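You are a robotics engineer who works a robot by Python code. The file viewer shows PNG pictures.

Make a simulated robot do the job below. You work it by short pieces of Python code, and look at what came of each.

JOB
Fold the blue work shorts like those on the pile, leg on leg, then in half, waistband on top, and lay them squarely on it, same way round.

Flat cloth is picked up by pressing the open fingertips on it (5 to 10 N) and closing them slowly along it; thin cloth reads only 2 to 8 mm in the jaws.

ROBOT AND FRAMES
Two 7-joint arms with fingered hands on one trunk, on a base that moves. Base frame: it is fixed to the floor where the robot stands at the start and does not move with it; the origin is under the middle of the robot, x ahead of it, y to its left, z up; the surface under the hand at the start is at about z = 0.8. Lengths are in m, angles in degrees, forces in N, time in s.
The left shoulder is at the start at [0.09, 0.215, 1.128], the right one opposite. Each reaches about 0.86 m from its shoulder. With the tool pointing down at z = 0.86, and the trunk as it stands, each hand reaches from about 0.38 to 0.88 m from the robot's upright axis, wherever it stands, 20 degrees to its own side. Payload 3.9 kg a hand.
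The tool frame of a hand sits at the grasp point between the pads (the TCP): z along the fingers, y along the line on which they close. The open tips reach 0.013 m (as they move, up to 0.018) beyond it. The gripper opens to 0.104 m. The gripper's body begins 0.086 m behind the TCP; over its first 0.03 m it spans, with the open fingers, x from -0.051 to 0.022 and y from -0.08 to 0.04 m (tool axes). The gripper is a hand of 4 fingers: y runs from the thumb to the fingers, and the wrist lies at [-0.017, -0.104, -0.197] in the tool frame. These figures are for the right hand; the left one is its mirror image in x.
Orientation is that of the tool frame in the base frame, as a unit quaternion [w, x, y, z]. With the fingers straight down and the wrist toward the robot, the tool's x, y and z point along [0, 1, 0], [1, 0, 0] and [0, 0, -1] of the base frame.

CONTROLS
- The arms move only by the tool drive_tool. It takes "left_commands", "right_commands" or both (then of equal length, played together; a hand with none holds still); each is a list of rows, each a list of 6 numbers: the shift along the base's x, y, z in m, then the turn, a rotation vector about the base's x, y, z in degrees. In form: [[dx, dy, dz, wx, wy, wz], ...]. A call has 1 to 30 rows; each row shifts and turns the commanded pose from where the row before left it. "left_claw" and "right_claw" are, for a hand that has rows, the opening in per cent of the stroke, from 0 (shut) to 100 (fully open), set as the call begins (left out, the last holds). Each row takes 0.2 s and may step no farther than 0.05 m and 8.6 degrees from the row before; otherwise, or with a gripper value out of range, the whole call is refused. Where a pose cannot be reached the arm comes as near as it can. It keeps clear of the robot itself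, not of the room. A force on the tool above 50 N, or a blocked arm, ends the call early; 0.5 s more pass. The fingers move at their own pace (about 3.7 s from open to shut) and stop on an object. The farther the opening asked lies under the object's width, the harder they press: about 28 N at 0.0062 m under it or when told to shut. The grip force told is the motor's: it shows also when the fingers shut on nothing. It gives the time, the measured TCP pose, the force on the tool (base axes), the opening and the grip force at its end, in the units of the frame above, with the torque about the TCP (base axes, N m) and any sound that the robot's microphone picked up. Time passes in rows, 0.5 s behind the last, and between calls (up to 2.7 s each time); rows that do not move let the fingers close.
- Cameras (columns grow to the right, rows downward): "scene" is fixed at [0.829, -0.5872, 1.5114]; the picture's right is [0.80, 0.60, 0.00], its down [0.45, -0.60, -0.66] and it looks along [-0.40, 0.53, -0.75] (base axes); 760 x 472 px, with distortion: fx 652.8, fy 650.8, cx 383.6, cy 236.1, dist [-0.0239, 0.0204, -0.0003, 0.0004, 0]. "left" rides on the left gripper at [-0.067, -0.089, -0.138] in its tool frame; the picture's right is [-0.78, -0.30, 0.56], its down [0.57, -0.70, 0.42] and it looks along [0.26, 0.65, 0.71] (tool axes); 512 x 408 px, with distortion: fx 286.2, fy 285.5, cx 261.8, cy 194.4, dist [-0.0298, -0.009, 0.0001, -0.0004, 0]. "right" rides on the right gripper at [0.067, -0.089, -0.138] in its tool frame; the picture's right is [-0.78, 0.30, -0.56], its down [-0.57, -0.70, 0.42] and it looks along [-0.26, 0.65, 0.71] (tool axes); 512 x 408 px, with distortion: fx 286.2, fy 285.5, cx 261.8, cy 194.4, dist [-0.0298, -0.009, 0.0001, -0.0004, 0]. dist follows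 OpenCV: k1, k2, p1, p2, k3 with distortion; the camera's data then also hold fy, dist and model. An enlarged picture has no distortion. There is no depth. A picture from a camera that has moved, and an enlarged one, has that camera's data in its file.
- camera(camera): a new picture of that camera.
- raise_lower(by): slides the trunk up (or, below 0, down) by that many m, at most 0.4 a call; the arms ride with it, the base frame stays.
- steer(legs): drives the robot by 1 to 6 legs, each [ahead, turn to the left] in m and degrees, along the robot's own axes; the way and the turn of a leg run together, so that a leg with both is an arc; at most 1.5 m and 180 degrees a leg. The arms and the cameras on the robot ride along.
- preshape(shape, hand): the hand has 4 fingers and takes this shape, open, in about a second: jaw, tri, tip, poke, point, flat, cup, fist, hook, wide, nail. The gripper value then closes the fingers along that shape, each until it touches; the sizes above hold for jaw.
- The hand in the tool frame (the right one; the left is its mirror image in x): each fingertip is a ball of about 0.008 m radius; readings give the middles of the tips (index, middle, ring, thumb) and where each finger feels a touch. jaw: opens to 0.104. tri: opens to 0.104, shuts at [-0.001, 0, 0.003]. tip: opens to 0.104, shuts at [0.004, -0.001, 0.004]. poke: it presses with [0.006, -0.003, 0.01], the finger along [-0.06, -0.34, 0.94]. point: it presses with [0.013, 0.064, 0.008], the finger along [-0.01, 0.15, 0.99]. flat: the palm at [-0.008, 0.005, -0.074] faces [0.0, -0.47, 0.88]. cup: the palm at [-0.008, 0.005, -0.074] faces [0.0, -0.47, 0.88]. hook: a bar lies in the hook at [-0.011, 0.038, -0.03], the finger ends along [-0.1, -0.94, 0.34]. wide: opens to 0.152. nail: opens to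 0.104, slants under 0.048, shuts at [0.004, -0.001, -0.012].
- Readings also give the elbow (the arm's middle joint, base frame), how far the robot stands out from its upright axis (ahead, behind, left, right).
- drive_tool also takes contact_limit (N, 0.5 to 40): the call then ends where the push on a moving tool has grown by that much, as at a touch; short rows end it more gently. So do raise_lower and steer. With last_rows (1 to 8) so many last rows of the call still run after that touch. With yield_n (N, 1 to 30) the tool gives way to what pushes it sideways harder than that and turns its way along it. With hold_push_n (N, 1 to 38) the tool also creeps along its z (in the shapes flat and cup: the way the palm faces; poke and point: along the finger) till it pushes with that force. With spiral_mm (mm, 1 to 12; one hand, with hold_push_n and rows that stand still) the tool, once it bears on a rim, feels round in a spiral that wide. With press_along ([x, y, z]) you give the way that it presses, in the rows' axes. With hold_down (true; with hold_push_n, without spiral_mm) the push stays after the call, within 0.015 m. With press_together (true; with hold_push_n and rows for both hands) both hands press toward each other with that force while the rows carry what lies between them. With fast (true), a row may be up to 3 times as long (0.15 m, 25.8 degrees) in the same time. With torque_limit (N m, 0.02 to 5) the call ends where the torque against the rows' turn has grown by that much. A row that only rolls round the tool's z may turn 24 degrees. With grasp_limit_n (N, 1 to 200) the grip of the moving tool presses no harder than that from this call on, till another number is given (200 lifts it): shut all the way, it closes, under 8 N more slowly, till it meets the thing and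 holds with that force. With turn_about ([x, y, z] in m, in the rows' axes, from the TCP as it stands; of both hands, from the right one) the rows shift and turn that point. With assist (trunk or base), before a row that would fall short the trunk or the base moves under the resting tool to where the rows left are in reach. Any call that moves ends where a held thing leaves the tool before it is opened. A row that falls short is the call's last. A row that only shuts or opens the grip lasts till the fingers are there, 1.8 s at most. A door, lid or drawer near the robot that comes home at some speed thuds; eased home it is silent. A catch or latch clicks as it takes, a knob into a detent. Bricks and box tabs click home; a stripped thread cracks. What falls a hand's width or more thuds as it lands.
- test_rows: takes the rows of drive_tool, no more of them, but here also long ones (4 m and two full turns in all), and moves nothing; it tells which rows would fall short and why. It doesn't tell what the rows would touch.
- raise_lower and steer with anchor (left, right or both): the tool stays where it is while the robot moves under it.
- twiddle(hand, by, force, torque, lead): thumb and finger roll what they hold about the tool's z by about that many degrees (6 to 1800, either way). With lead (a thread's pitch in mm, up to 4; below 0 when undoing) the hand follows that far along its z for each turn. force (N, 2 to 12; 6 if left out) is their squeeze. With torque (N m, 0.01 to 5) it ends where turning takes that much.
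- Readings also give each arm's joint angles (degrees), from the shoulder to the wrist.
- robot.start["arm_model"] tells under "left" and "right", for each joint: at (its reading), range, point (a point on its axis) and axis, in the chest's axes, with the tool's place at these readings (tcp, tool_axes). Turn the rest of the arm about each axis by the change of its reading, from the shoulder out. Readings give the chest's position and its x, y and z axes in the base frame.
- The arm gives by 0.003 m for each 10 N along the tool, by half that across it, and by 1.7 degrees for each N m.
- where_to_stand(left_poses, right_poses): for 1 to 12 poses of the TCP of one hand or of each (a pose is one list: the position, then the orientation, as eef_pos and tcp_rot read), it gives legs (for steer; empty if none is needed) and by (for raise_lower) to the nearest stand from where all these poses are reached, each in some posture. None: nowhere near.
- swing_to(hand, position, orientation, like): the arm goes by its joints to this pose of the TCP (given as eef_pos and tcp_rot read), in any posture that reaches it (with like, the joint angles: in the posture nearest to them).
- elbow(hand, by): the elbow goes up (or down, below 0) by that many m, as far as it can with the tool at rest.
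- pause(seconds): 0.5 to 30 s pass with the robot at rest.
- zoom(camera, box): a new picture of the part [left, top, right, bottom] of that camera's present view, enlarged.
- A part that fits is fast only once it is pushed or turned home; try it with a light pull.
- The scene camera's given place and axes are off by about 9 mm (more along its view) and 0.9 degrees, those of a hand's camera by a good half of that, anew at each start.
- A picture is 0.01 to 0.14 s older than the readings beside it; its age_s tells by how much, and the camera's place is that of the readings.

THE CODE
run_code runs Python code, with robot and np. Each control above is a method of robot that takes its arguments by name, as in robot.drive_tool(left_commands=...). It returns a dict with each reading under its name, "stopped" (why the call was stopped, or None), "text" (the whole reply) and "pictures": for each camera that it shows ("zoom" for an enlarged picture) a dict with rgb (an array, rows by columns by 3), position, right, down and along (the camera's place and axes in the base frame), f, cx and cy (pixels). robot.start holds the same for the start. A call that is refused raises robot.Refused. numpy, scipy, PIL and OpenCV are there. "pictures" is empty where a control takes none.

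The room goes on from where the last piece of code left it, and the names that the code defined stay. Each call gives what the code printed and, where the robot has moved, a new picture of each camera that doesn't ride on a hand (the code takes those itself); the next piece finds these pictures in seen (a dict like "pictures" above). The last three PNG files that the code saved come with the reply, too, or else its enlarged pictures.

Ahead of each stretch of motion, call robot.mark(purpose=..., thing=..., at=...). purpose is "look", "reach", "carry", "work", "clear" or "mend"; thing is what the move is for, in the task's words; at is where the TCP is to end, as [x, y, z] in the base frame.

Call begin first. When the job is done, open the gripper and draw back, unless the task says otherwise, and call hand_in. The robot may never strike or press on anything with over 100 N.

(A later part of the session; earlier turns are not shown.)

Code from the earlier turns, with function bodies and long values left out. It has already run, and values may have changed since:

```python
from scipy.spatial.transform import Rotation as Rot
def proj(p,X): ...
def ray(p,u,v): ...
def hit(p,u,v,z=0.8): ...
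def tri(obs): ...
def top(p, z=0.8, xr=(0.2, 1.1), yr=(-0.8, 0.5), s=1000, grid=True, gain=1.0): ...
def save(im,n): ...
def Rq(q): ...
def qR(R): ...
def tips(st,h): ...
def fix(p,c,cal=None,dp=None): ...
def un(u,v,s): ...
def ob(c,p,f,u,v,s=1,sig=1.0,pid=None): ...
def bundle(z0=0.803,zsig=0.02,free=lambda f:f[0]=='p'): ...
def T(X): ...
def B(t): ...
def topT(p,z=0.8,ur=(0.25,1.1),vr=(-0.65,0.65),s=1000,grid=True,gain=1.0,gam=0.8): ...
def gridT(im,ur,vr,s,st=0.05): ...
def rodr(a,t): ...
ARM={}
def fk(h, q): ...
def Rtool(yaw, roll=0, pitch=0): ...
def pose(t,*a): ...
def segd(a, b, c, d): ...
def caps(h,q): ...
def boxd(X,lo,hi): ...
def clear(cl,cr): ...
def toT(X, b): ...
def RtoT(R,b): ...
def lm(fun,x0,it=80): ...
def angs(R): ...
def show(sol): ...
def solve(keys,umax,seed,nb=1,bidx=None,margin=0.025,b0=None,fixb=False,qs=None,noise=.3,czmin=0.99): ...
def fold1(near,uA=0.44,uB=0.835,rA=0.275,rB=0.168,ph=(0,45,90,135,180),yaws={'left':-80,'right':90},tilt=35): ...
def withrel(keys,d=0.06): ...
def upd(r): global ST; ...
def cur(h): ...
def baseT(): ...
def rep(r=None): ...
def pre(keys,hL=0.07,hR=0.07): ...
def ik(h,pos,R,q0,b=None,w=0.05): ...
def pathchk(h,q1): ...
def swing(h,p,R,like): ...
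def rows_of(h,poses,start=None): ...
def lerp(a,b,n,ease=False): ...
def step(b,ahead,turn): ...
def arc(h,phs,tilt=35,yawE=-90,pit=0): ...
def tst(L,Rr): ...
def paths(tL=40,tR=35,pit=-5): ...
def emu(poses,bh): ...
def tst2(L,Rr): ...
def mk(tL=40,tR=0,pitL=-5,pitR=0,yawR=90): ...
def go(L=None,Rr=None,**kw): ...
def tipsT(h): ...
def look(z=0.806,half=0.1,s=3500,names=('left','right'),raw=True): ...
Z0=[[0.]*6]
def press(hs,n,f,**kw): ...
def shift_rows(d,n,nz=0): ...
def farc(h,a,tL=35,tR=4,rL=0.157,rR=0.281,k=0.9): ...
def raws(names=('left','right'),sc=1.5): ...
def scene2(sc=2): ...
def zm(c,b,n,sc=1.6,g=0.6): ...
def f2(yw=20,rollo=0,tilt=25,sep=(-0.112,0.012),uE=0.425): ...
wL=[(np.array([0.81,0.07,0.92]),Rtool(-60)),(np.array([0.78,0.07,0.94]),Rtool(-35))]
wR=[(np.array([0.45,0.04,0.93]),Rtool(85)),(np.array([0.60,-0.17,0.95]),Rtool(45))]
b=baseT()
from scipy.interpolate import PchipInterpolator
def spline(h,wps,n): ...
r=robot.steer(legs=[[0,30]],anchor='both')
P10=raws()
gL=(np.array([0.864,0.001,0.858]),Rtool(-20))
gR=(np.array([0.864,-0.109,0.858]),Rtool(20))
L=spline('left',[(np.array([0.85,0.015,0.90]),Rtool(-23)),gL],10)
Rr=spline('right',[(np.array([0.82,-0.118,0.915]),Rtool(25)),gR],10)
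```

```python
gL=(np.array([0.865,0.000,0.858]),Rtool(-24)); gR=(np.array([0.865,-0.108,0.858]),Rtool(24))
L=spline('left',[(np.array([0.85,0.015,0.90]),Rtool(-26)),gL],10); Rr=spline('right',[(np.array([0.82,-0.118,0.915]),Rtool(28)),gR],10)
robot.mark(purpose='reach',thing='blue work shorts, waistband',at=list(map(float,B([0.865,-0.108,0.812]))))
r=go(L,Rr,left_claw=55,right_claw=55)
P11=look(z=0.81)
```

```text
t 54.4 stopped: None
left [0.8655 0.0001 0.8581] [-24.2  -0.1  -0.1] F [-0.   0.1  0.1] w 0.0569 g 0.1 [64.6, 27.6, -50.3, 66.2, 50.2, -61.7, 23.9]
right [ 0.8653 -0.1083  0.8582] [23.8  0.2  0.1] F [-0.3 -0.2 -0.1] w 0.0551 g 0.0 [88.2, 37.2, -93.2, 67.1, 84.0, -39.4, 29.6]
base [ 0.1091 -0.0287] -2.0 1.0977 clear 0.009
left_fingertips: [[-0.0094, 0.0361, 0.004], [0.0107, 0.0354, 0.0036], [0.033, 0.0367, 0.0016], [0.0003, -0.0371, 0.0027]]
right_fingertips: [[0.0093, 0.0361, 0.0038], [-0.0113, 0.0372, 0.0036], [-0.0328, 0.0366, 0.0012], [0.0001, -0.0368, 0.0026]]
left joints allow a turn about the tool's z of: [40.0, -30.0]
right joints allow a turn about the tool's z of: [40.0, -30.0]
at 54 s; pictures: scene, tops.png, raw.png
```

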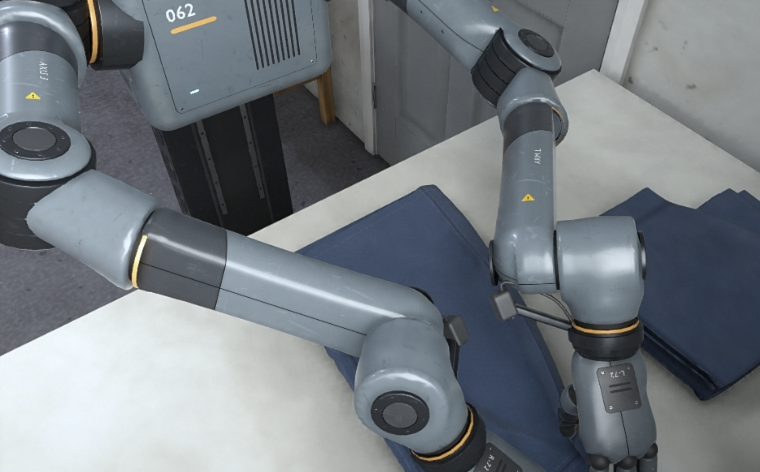

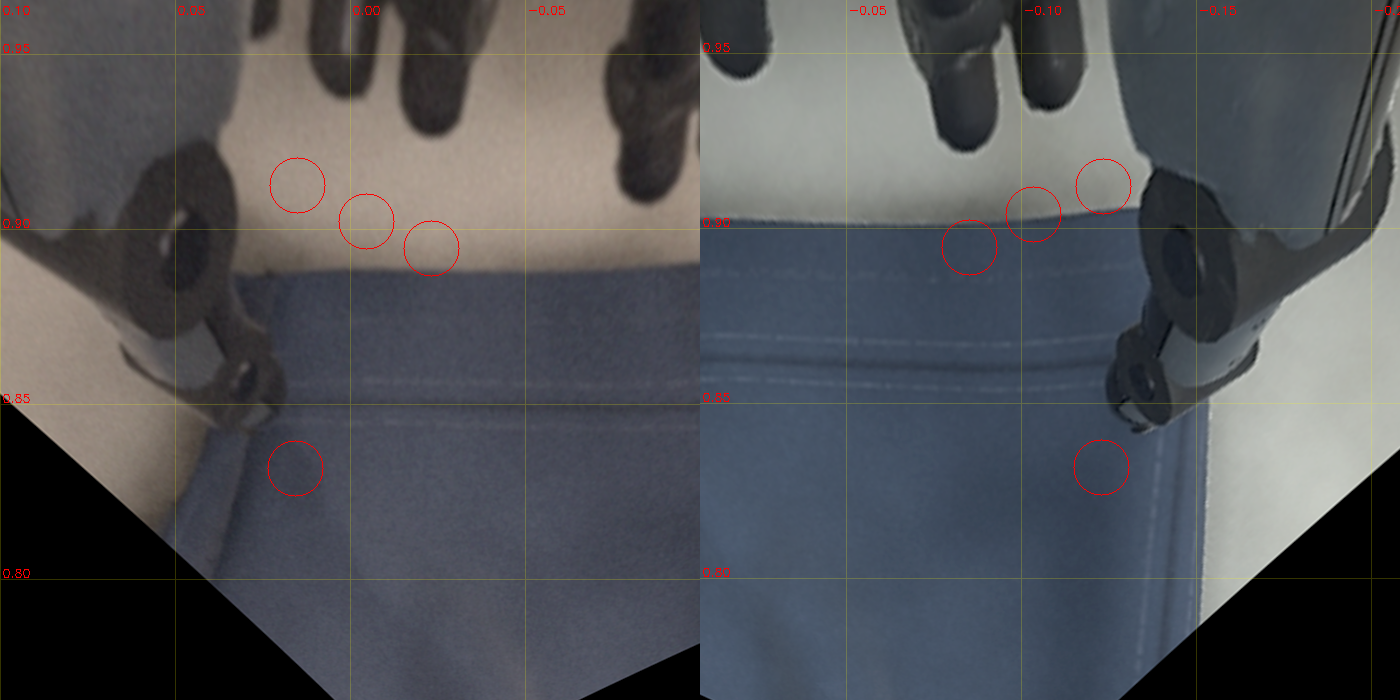

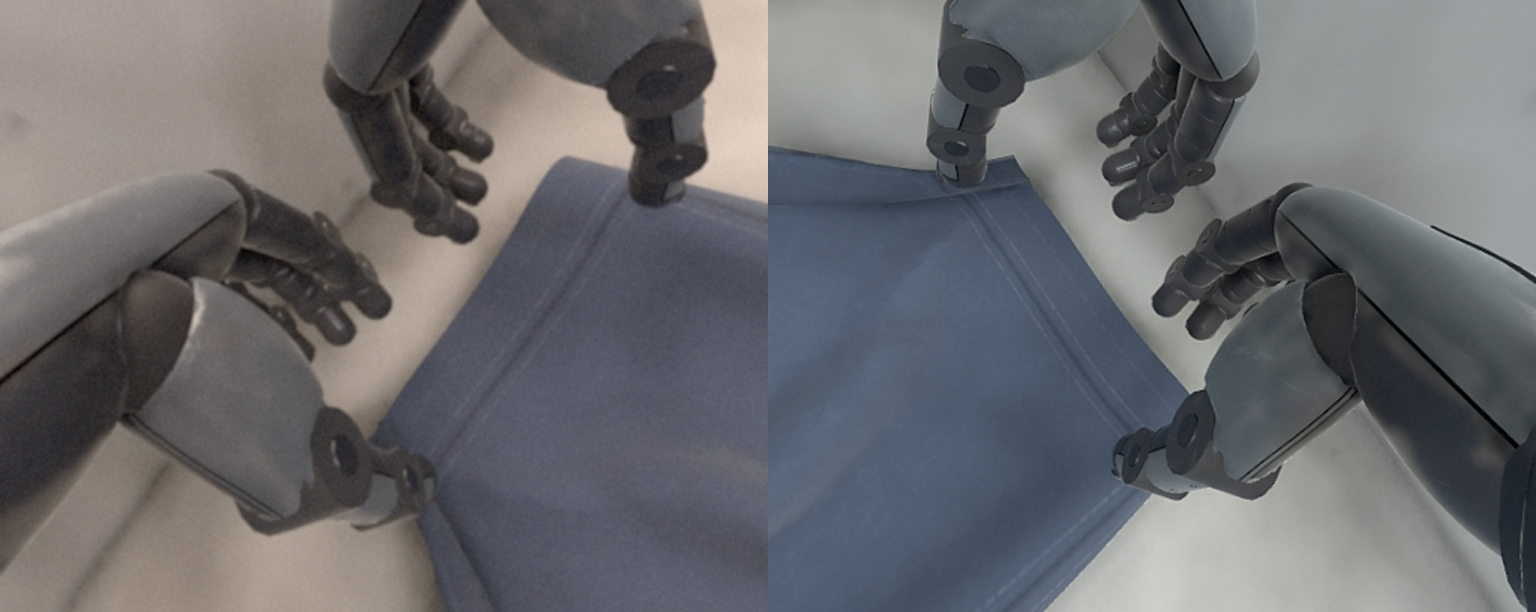

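```python
r=go(lerp(cur('left'),(np.array([0.869,0.000,0.824]),Rtool(-24)),4),[(np.array([0.873,-0.111,0.851]),Rtool(24)),(np.array([0.878,-0.113,0.842]),Rtool(24)),(np.array([0.879,-0.114,0.832]),Rtool(24)),(np.array([0.879,-0.114,0.824]),Rtool(24))])
r=press(['left','right'],8,9)
P12=look(z=0.806)
```

```text
t 55.7 stopped: None
left [ 0.8692 -0.0003  0.8243] [-23.8   0.    0. ] F [0.1 0.  0.1] w 0.0569 g 0.0 [63.1, 25.4, -51.5, 62.4, 48.7, -58.0, 23.6]
right [ 0.8798 -0.114   0.8243] [24.3  0.   0. ] F [-0.  -0.2  0. ] w 0.0551 g 0.1 [84.6, 32.0, -91.9, 57.9, 86.0, -37.7, 23.1]
base [ 0.1091 -0.0287] -2.0 1.0977 clear 0.015
left_fingertips: [[-0.0094, 0.0361, 0.004], [0.0107, 0.0354, 0.0036], [0.033, 0.0367, 0.0016], [0.0003, -0.0371, 0.0027]]
right_fingertips: [[0.0093, 0.0361, 0.0038], [-0.0113, 0.0372, 0.0036], [-0.0328, 0.0366, 0.0012], [0.0001, -0.0368, 0.0026]]
left joints allow a turn about the tool's z of: [40.0, -30.0]
right joints allow a turn about the tool's z of: [40.0, -20.0]
t 57.8 stopped: None
left [ 0.8686 -0.0009  0.8113] [-23.9   0.1   0.1] F [0.9 1.  7.9] w 0.0562 g 0.0 [62.6, 24.3, -52.0, 60.5, 48.4, -56.6, 22.9]
right [ 0.8788 -0.114   0.8181] [24.3 -0.2  0.1] F [ 1.9 -0.4  8.5] w 0.0571 g 0.1 [83.8, 30.9, -91.7, 56.4, 85.9, -37.6, 22.3]
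base [ 0.1091 -0.0287] -2.0 1.0978 clear 0.014
left_mean force: [0.66, 0.22, 4.53]
left_fingertips: [[-0.0094, 0.0361, 0.004], [0.0107, 0.0354, 0.0036], [0.033, 0.0367, 0.0016], [0.0008, -0.0364, 0.003]]
right_mean force: [0.8, -0.49, 6.2]
right_fingertips: [[0.0093, 0.0361, 0.0038], [-0.0113, 0.0372, 0.0036], [-0.0328, 0.0366, 0.0012], [0.0001, -0.0368, 0.0026]]
left joints allow a turn about the tool's z of: [30.0, -30.0]
right joints allow a turn about the tool's z of: [40.0, -20.0]
at 58 s; pictures: scene, tops.png, raw.png
```

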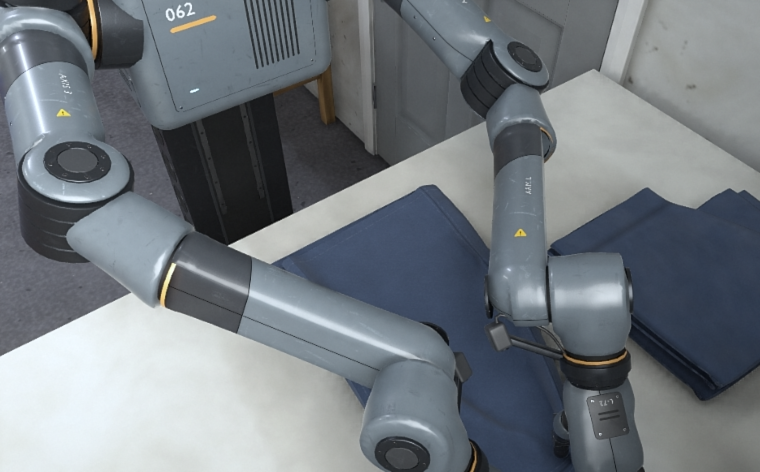

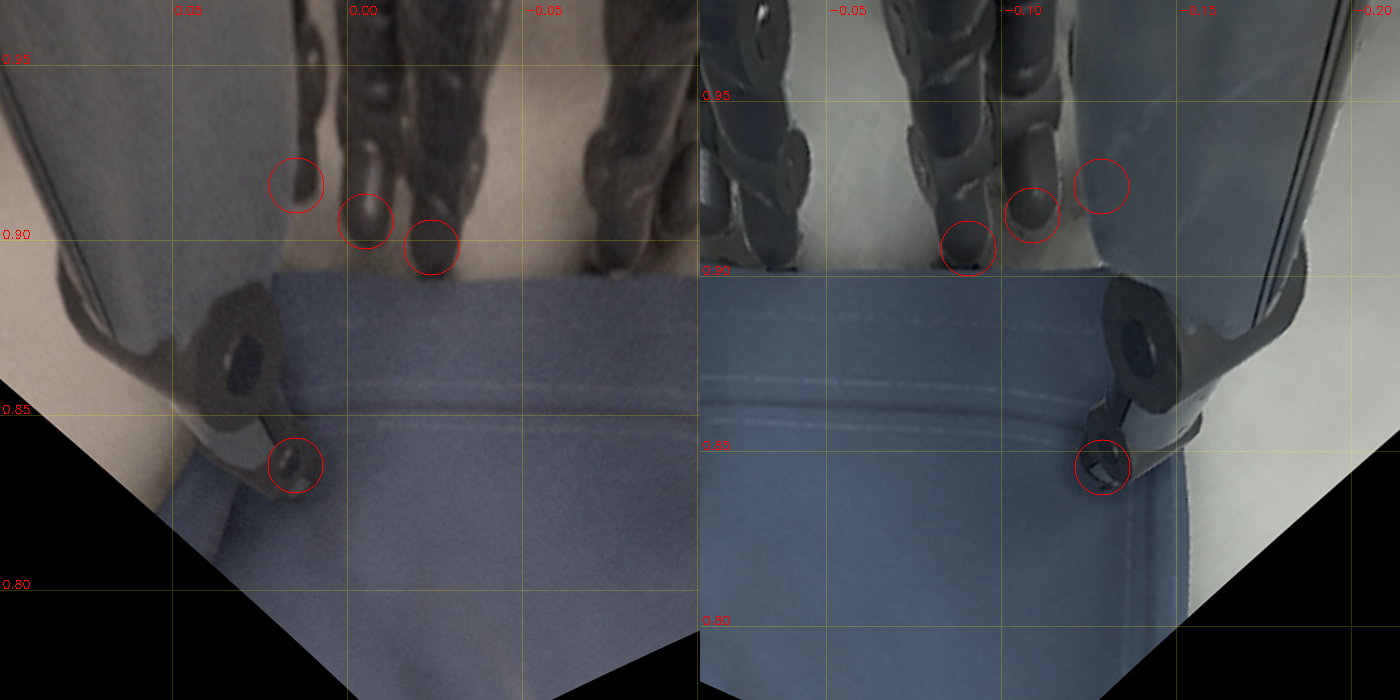

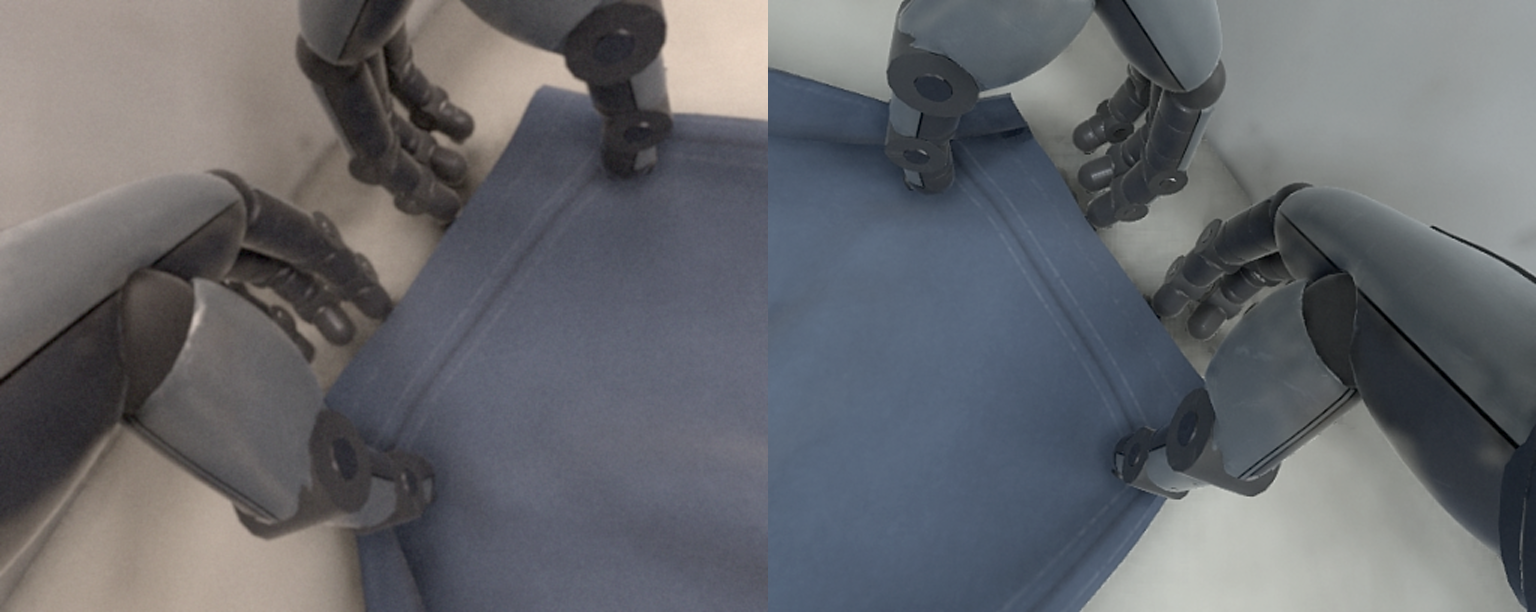

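```python
print([k for k in r.keys()]); print(r['left_moment'],r['right_moment'])
for h in ARM:
    Rr_=Rq(r[h+'_tcp_rot']); f=Rr_.inv().apply(r[h+'_ft_force']); m=Rr_.inv().apply(r[h+'_moment']); print(h,f,m,'centre of push x,y',-m[1]/f[2],m[0]/f[2])
zm('left',[230,50,450,226],'b1',2); zm('right',[190,70,410,246],'b2',2);
```

```text
['stopped', 'text', 'time', 'left_eef_pos', 'left_tcp_rot', 'left_ft_force', 'left_mean force', 'left_moment', 'left_width', 'left_grasp_force', 'left_shape', 'left_fingertips', 'left_joint angles', 'left_elbow', 'right_eef_pos', 'right_tcp_rot', 'right_ft_force', 'right_mean force', 'right_moment', 'right_width', 'right_grasp_force', 'right_shape', 'right_fingertips', 'right_joint angles', 'right_elbow', "left joints allow a turn about the tool's z of", "right joints allow a turn about the tool's z of", 'trunk travel left (down, up)', 'robot x, y, heading', 'stands out', 'chest position', 'chest axes', 'pictures']
[0.23, 0.23, -0.05] [-0.07, 0.31, 0.05]
left [ 1.3311  0.4042 -7.8997] [0.3248 0.016  0.0502] centre of push x,y 0.0020208077141011262 -0.04112080054004058
right [-1.195   1.5609 -8.5015] [ 0.3155 -0.0374 -0.0507] centre of push x,y -0.004394791375454005 -0.0371091682381511
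at 58 s; pictures: zb1.png, zb2.png
```

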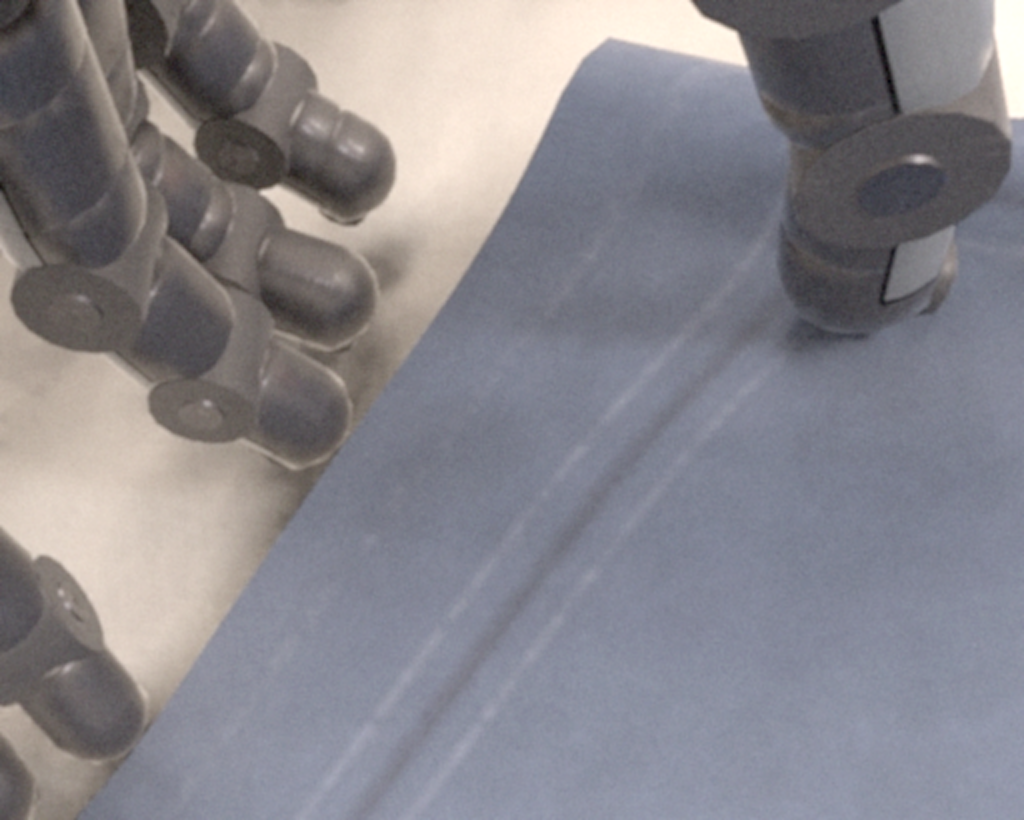

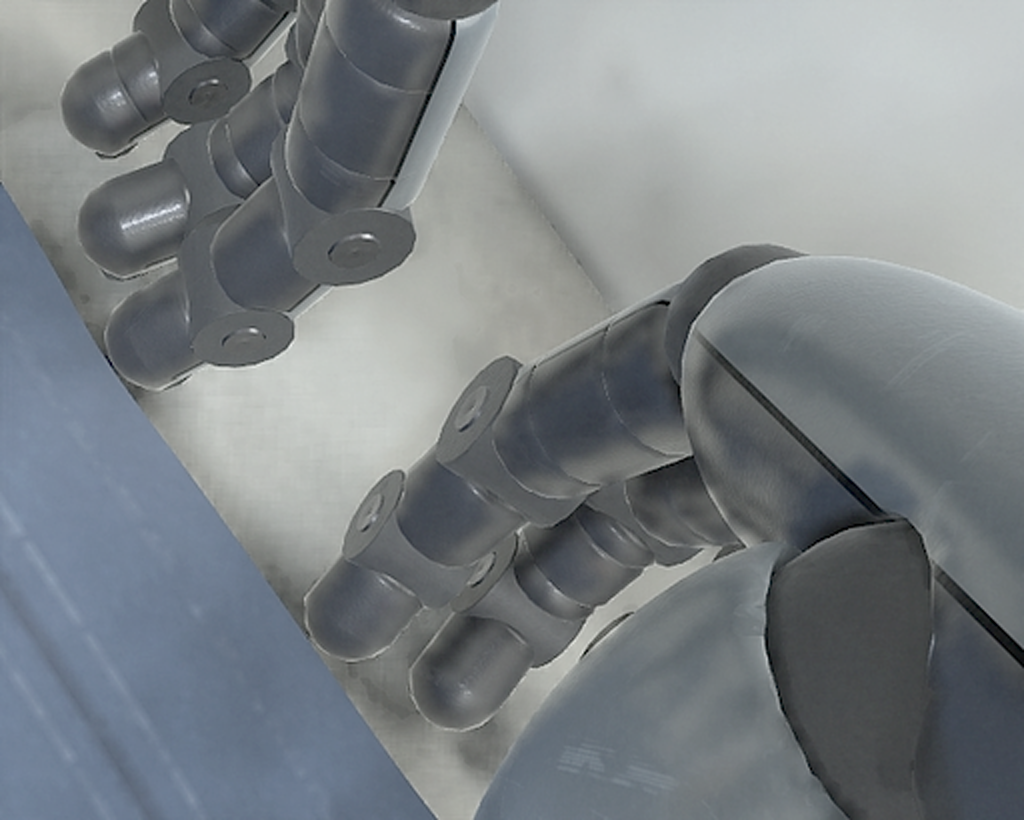

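```python
def cop(r):
    for h in ARM:
        Rr_=Rq(r[h+'_tcp_rot']); f=Rr_.inv().apply(r[h+'_ft_force']); m=Rr_.inv().apply(r[h+'_moment'])
        if abs(f[2])>1.5: print(h,'f',f.round(1),'cop x,y',round((-m[1]+0.011*f[0])/f[2],4),round((m[0]+0.011*f[1])/f[2],4),'tips z',tipsT(h)[:,2])
def tip_rows(h,deg,n,nz=0,piv=-0.037,extra=(0,0,0)):
    p,R=cur(h); ax=R.apply([1,0,0]); d=R.apply([0,0,-piv*np.radians(deg)])+np.asarray(extra)
    return [[float(a) for a in np.r_[B(d/n),B(ax*deg/n)]]]*n+Z0*nz
r=go(left_commands=tip_rows('left',3.5,3,2),right_commands=tip_rows('right',3.5,3,2),hold_push_n=9); cop(r)
```

```text
t 58.9 stopped: None
left [ 0.8693 -0.0006  0.8103] [-23.8   1.4   2.9] F [1.2 2.1 8.8] w 0.0578 g 0.1 [65.3, 22.0, -52.3, 55.2, 51.3, -58.6, 20.3]
right [ 0.8799 -0.1141  0.8165] [24.1 -1.3  2.6] F [ 0.1 -0.5  9. ] w 0.0569 g 0.1 [83.9, 27.5, -89.9, 50.3, 89.6, -41.4, 17.2]
base [ 0.1091 -0.0287] -2.0 1.0978 clear 0.008
left_mean force: [1.81, 1.28, 8.47]
left_fingertips: [[-0.0094, 0.0361, 0.004], [0.0107, 0.0354, 0.0036], [0.033, 0.0367, 0.0016], [-0.0011, -0.038, 0.0032]]
left_touch: [[-0.0147, 0.0376, 0.012], [0.0092, 0.0347, 0.0138], -, -]
right_mean force: [0.17, -1.11, 9.2]
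right_fingertips: [[0.0098, 0.0349, 0.0035], [-0.0105, 0.0353, 0.0049], [-0.0328, 0.0366, 0.0012], [0.0011, -0.0379, 0.0032]]
right_touch: [[0.0152, 0.0382, 0.0123], [-0.0103, 0.0343, 0.013], -, -]
left joints allow a turn about the tool's z of: [30.0, -20.0]
right joints allow a turn about the tool's z of: [30.0, -10.0]
left f [ 2.4 -0.2 -8.8] cop x,y 0.0017 0.0054 tips z [0.8043 0.8047 0.8067 0.8092]
right f [-0.5 -0.6 -9. ] cop x,y 0.0038 0.0212 tips z [0.8113 0.8099 0.8135 0.8152]
at 59 s; pictures: scene
```

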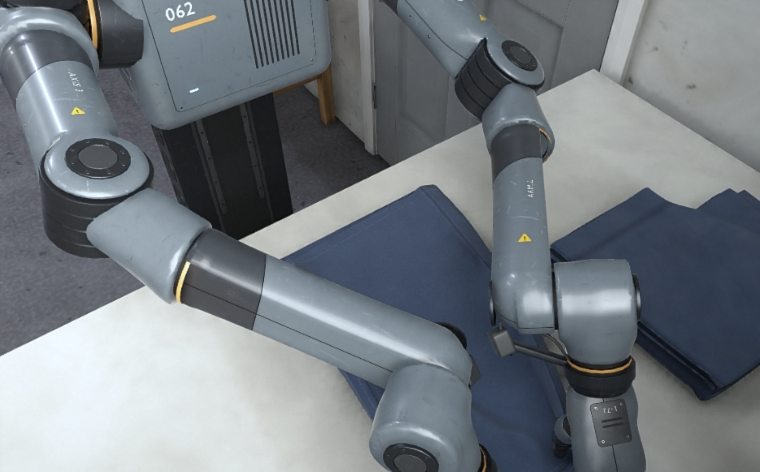

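```python
def close_rows(h,y0,th0,thmax,n,nz,travel,sg=1):
    p,R=cur(h); ax=R.apply([1,0,0]); y=R.apply([0,1,0]); y[2]=0; y/=np.linalg.norm(y); out=[]; th=th0
    for i in range(1,n+1):
        t2=min(thmax,th0*y0/max(y0-0.014*(0.2*i),0.005))
        out.append([float(a) for a in np.r_[B(-sg*y*travel/n),B(sg*ax*(t2-th))]]); th=t2
    return out+Z0*nz
robot.mark(purpose='work',thing='blue work shorts: pinch up the waistband, all layers',at=list(map(float,B([0.857,-0.124,0.816]))))
r=go(left_commands=close_rows('left',0.037,3.2,8,10,3,0.024),right_commands=close_rows('right',0.037,3.0,7,10,3,0.024),left_claw=0,right_claw=0,hold_push_n=9); cop(r)
P13=raws()
```

```text
t 62.0 stopped: None
left [0.8477 0.007  0.8109] [-23.9   2.9   7. ] F [ 2.2 -2.8  8.1] w 0.0077 g 0.0 [64.1, 24.2, -51.6, 60.1, 52.6, -64.8, 20.9]
right [ 0.8585 -0.1207  0.8177] [24.2 -2.9  6.2] F [1.7 3.4 6.9] w 0.0005 g 0.1 [84.6, 31.3, -90.4, 56.9, 89.4, -45.3, 19.7]
base [ 0.1091 -0.0287] -2.0 1.0977 clear 0.016
left_mean force: [1.23, -3.21, 8.1]
left_fingertips: [[-0.0084, 0.0177, 0.0046], [0.0108, 0.0071, 0.0045], [0.0289, 0.0011, -0.0004], [-0.0009, -0.0154, 0.0027]]
left_touch: [[-0.0126, 0.018, 0.013], -, -, -]
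right_mean force: [3.15, 2.14, 8.03]
right_fingertips: [[0.0077, 0.02, 0.0041], [-0.011, 0.0028, 0.0059], [-0.0292, 0.0014, 0.0004], [0.0001, -0.0133, 0.004]]
right_touch: [[0.0133, 0.0201, 0.0143], -, -, -]
left joints allow a turn about the tool's z of: [30.0, -30.0]
right joints allow a turn about the tool's z of: [30.0, -20.0]
left f [-1.7  2.  -8.4] cop x,y -0.0016 -0.0011 tips z [0.804  0.8055 0.8111 0.8103]
right f [ 2.4  2.1 -7.2] cop x,y 0.0004 0.0084 tips z [0.8112 0.8115 0.8172 0.8153]
at 62 s; pictures: scene, raw.png
```

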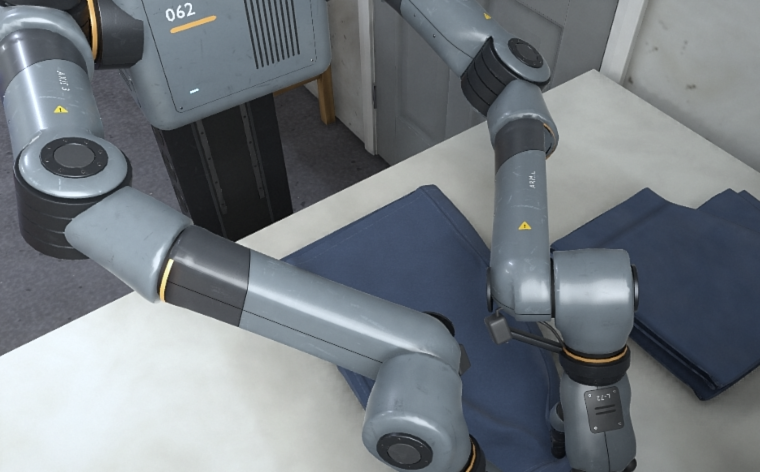

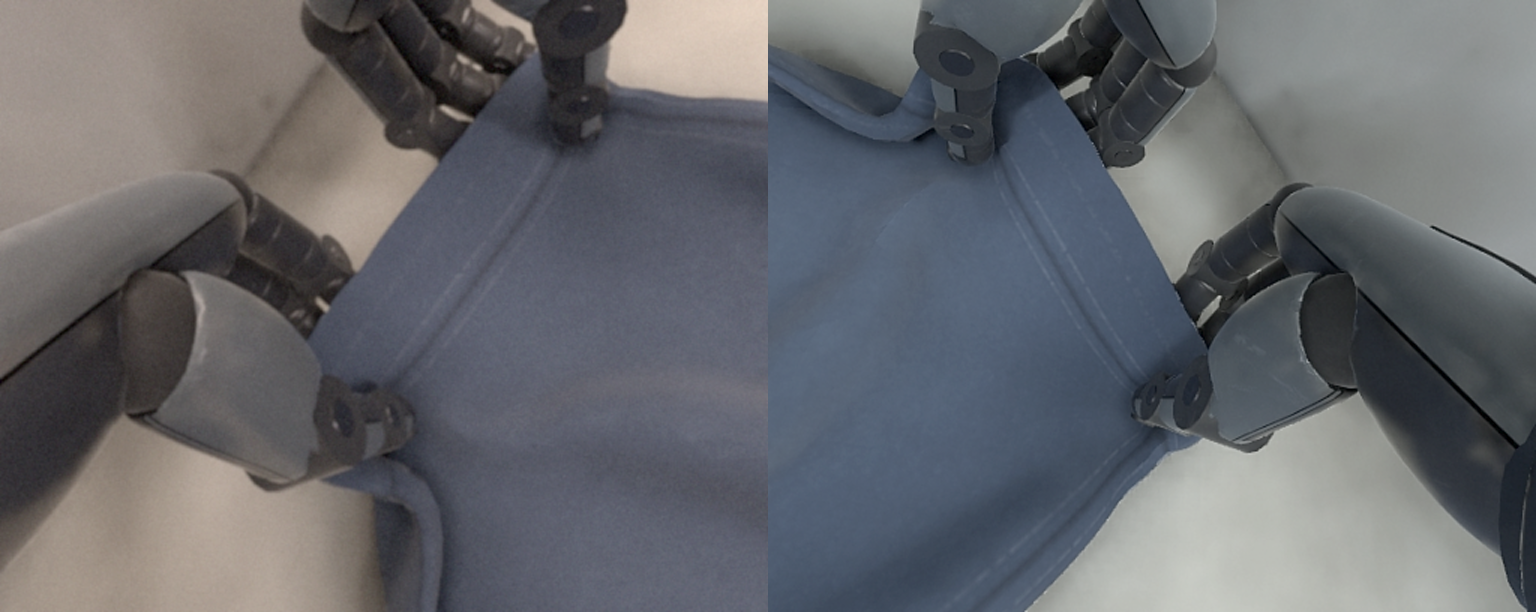

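```python
r=go(left_commands=Z0*5,right_commands=Z0*5,left_claw=0,right_claw=0,hold_push_n=3); cop(r)
P14=raws()
```

```text
t 64.5 stopped: None
left [0.8474 0.0063 0.8117] [-23.9   3.1   7.3] F [ 0.7 -4.1  3.7] w 0.0 g 27.8 [64.3, 24.1, -51.5, 60.1, 52.8, -65.1, 20.9]
right [ 0.8574 -0.1206  0.8185] [24.1 -3.   6.6] F [-0.3  2.9  2.4] w 0.0 g 28.5 [84.8, 31.3, -90.3, 57.1, 89.5, -45.8, 19.7]
base [ 0.1091 -0.0287] -2.0 1.0978 clear 0.013
left_mean force: [-0.29, -4.8, 4.59]
left_fingertips: [[-0.0079, 0.0103, 0.0045], [0.0108, 0.0071, 0.0045], [0.0294, 0.0, 0.0007], [-0.0007, -0.0109, 0.0022]]
right_mean force: [0.37, 3.06, 5.02]
right_fingertips: [[0.0077, 0.0097, 0.0025], [-0.0109, 0.0028, 0.0051], [-0.0292, 0.0014, 0.0004], [0.0004, -0.0055, 0.0017]]
left joints allow a turn about the tool's z of: [30.0, -30.0]
right joints allow a turn about the tool's z of: [30.0, -20.0]
left f [-3.4  1.8 -4. ] cop x,y 0.0013 -0.0088 tips z [0.8058 0.8062 0.8109 0.811 ]
right f [ 2.8  0.6 -2.5] cop x,y -0.0046 -0.0058 tips z [0.8148 0.8131 0.8179 0.8175]
at 65 s; pictures: scene, raw.png
```

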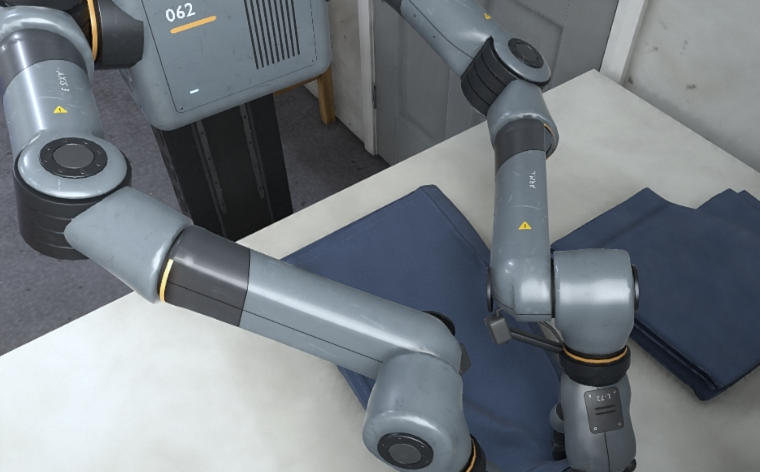

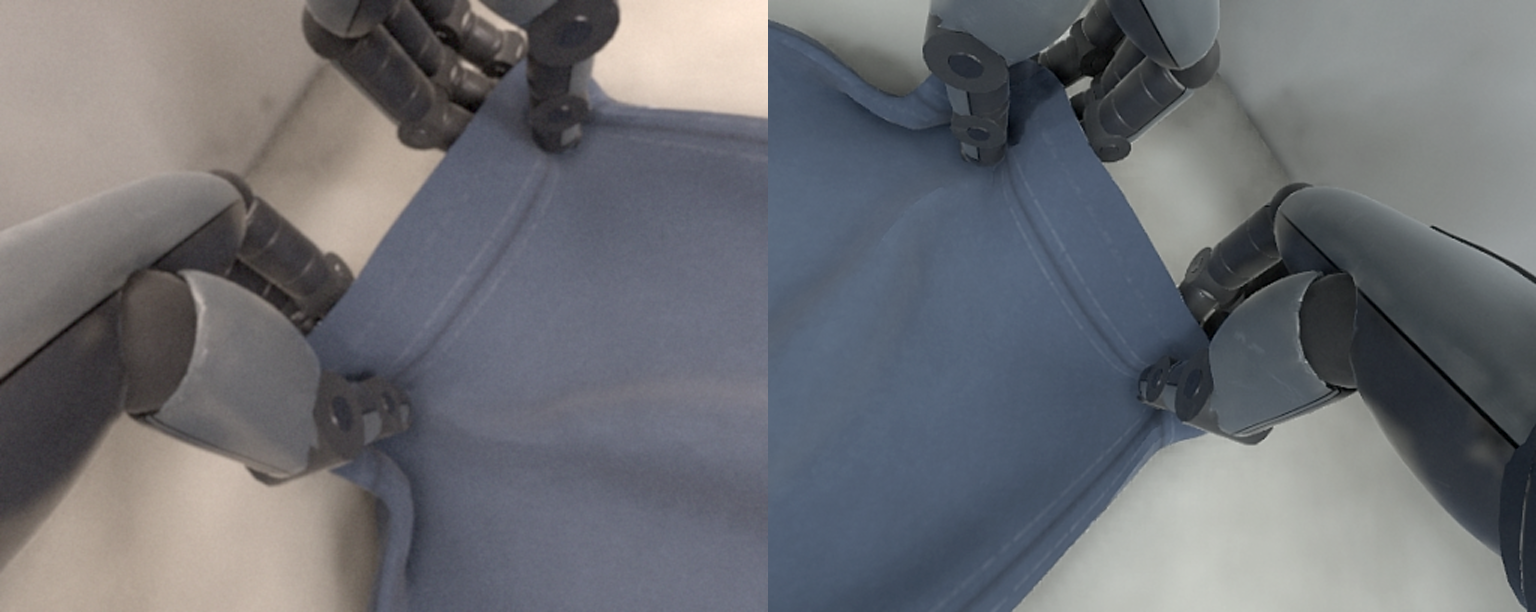

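```python
UF=0.626; R2=0.219
OFF={'left':np.array([0.002,0.003,0.0]),'right':np.array([0.012,-0.118,0.006])}
def arc2(h,a,k=0.97,tilt=25,r=R2,uf=None):
    uf=UF if uf is None else uf
    s_=a/180;c,sn=np.cos(np.radians(a)),np.sin(np.radians(a)); sg=1 if h=='right' else -1
    e=max(0,1-a/40)
    return (OFF[h]+[uf+r*c,0,0.812+0.014*s_+k*r*sn],Rtool(24*sg,-3*sg*e,7-(7+tilt)*s_))
robot.mark(purpose='work',thing='blue work shorts: fold in half, waistband on top',at=list(map(float,B([0.41,-0.118,0.83]))))
A=[1.5,4,8,13,19,25]
r=go([arc2('left',a) for a in A],[arc2('right',a) for a in A])
P15=raws(); p15=scene2()
```

```text
t 66.2 stopped: None
left [0.8262 0.0044 0.9016] [-23.8   1.7   2.8] F [-0.6 -2.3 -0.7] w 0.0 g 28.1 [63.7, 31.8, -46.4, 78.5, 50.6, -73.5, 27.8]
right [ 0.8361 -0.1199  0.9074] [23.9 -1.2  2.7] F [-0.2  2.2 -0.3] w 0.0 g 28.3 [91.8, 44.7, -90.4, 76.9, 85.9, -47.1, 30.6]
base [ 0.1091 -0.0287] -2.0 1.0966 clear 0.018
left_fingertips: [[-0.0078, 0.0091, 0.0048], [0.0108, 0.0071, 0.0045], [0.0294, 0.0, 0.0007], [-0.0003, -0.0109, 0.0032]]
right_fingertips: [[0.0077, 0.0097, 0.0025], [-0.0109, 0.0028, 0.0051], [-0.0289, 0.0007, 0.0], [0.0004, -0.0055, 0.0017]]
left joints allow a turn about the tool's z of: [60.0, -30.0]
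right joints allow a turn about the tool's z of: [40.0, -50.0]
at 67 s; pictures: scene, raw.png, scene2.png
```

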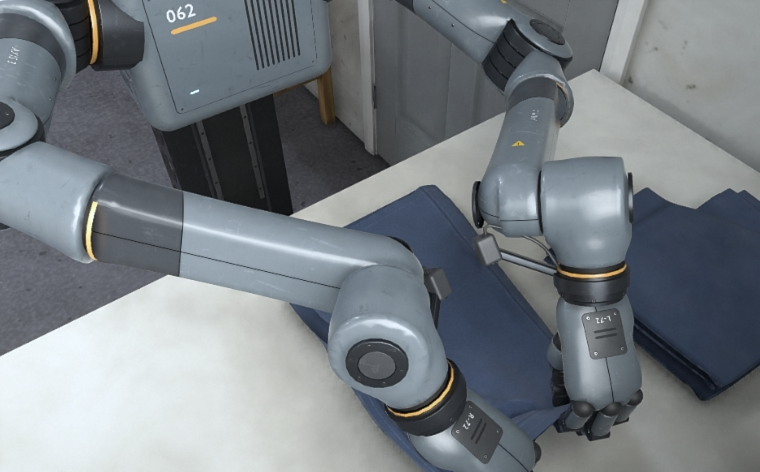

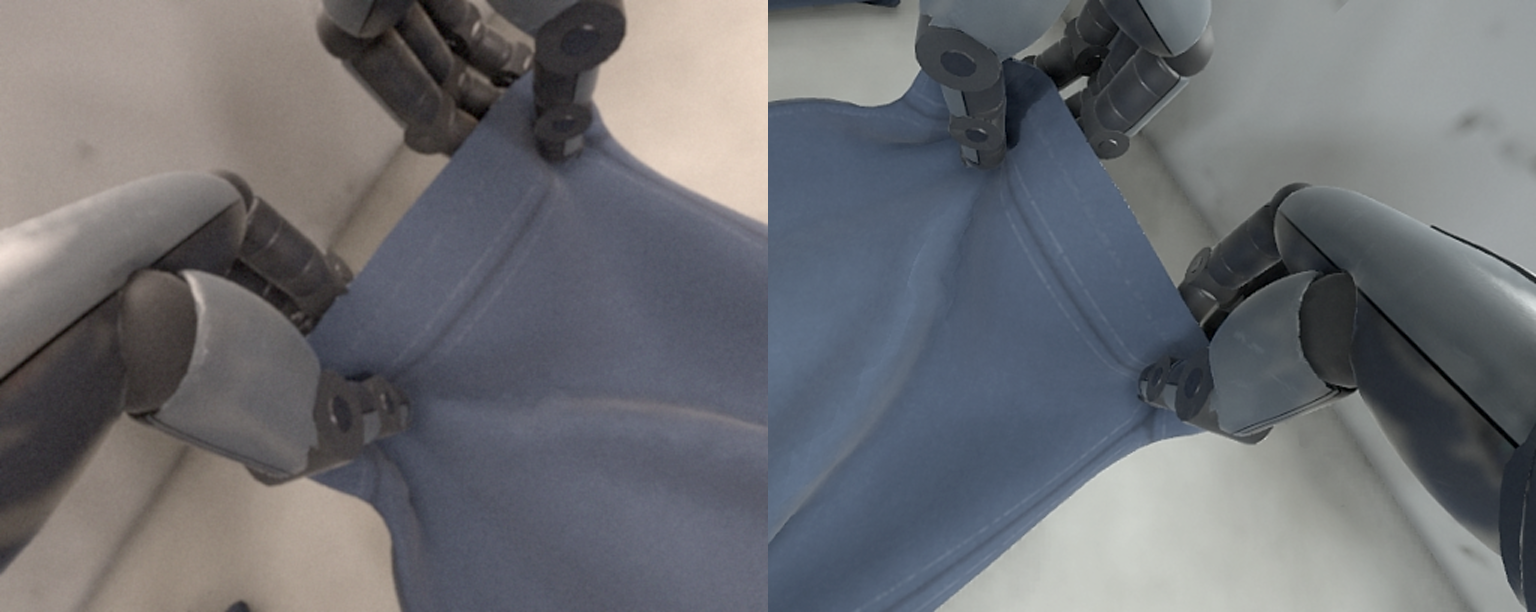

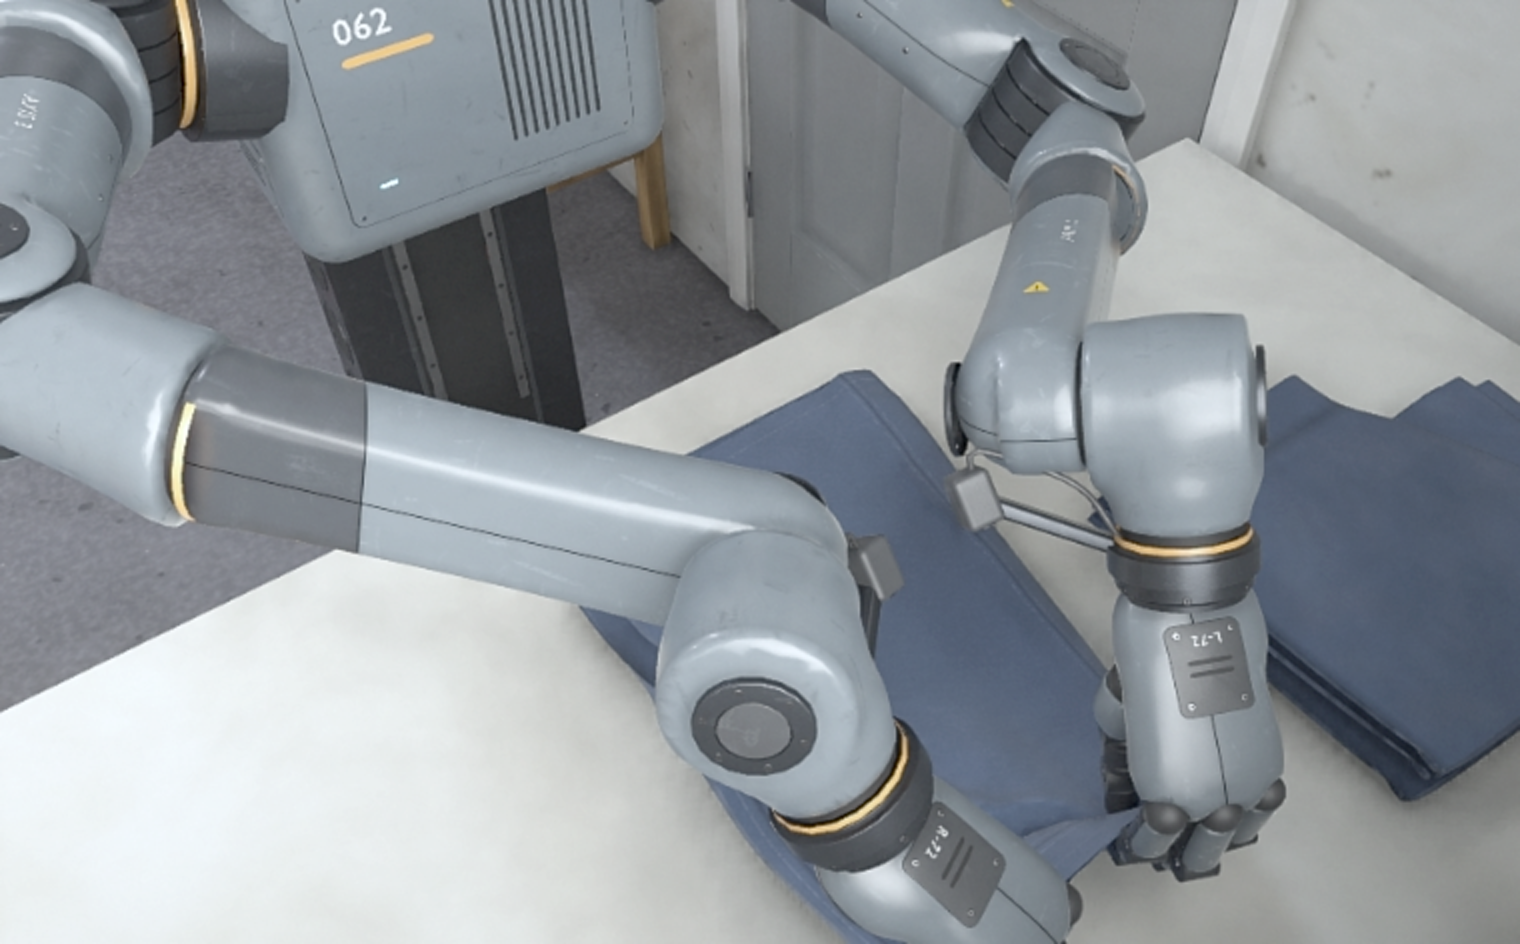

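```python
OFF['left'][1]=0.0; OFF['right'][1]=-0.118
A=[32,40,49,58,64,67]
r=go([arc2('left',a) for a in A],[arc2('right',a) for a in A])
p16=scene2()
r=robot.steer(legs=[[-0.175,0]]); rep(r)
P16=raws()
```

```text
t 68.3 stopped: None
left [0.714  0.0009 1.0127] [-23.8  -0.2  -4.7] F [ 0.   0.  -1.3] w 0.0 g 28.4 [57.8, 42.6, -38.1, 114.1, 47.8, -88.2, 42.5]
right [ 0.7246 -0.1183  1.0183] [24.2 -0.2 -4.9] F [-0.   0.1 -0.8] w 0.0 g 27.8 [99.7, 68.3, -88.1, 114.7, 73.9, -51.6, 51.3]
base [ 0.1091 -0.0287] -2.0 1.1031 clear 0.02
left_fingertips: [[-0.0078, 0.0091, 0.0048], [0.0108, 0.0072, 0.0057], [0.0294, 0.0, 0.0007], [-0.0003, -0.0109, 0.0032]]
right_fingertips: [[0.0077, 0.0097, 0.0025], [-0.0109, 0.0028, 0.0051], [-0.0289, 0.0007, 0.0], [0.0004, -0.0055, 0.0017]]
left joints allow a turn about the tool's z of: [140.0, -40.0]
right joints allow a turn about the tool's z of: [50.0, -130.0]
t 70.4 stopped: None
left [0.5386 0.0078 1.0134] [-23.9  -0.   -5.1] F [-0.1 -0.4 -0.9] w 0.0 g 28.3 [57.7, 42.7, -38.2, 114.2, 47.5, -88.1, 42.5]
right [ 0.549  -0.1116  1.0194] [24.2 -0.2 -4.9] F [-0.3  0.1 -0.3] w 0.0 g 27.7 [99.7, 68.3, -88.0, 114.6, 74.1, -51.7, 51.2]
base [-0.0645 -0.0257] -1.8 1.103 clear 0.021
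at 71 s; pictures: scene, scene2.png, raw.png
```

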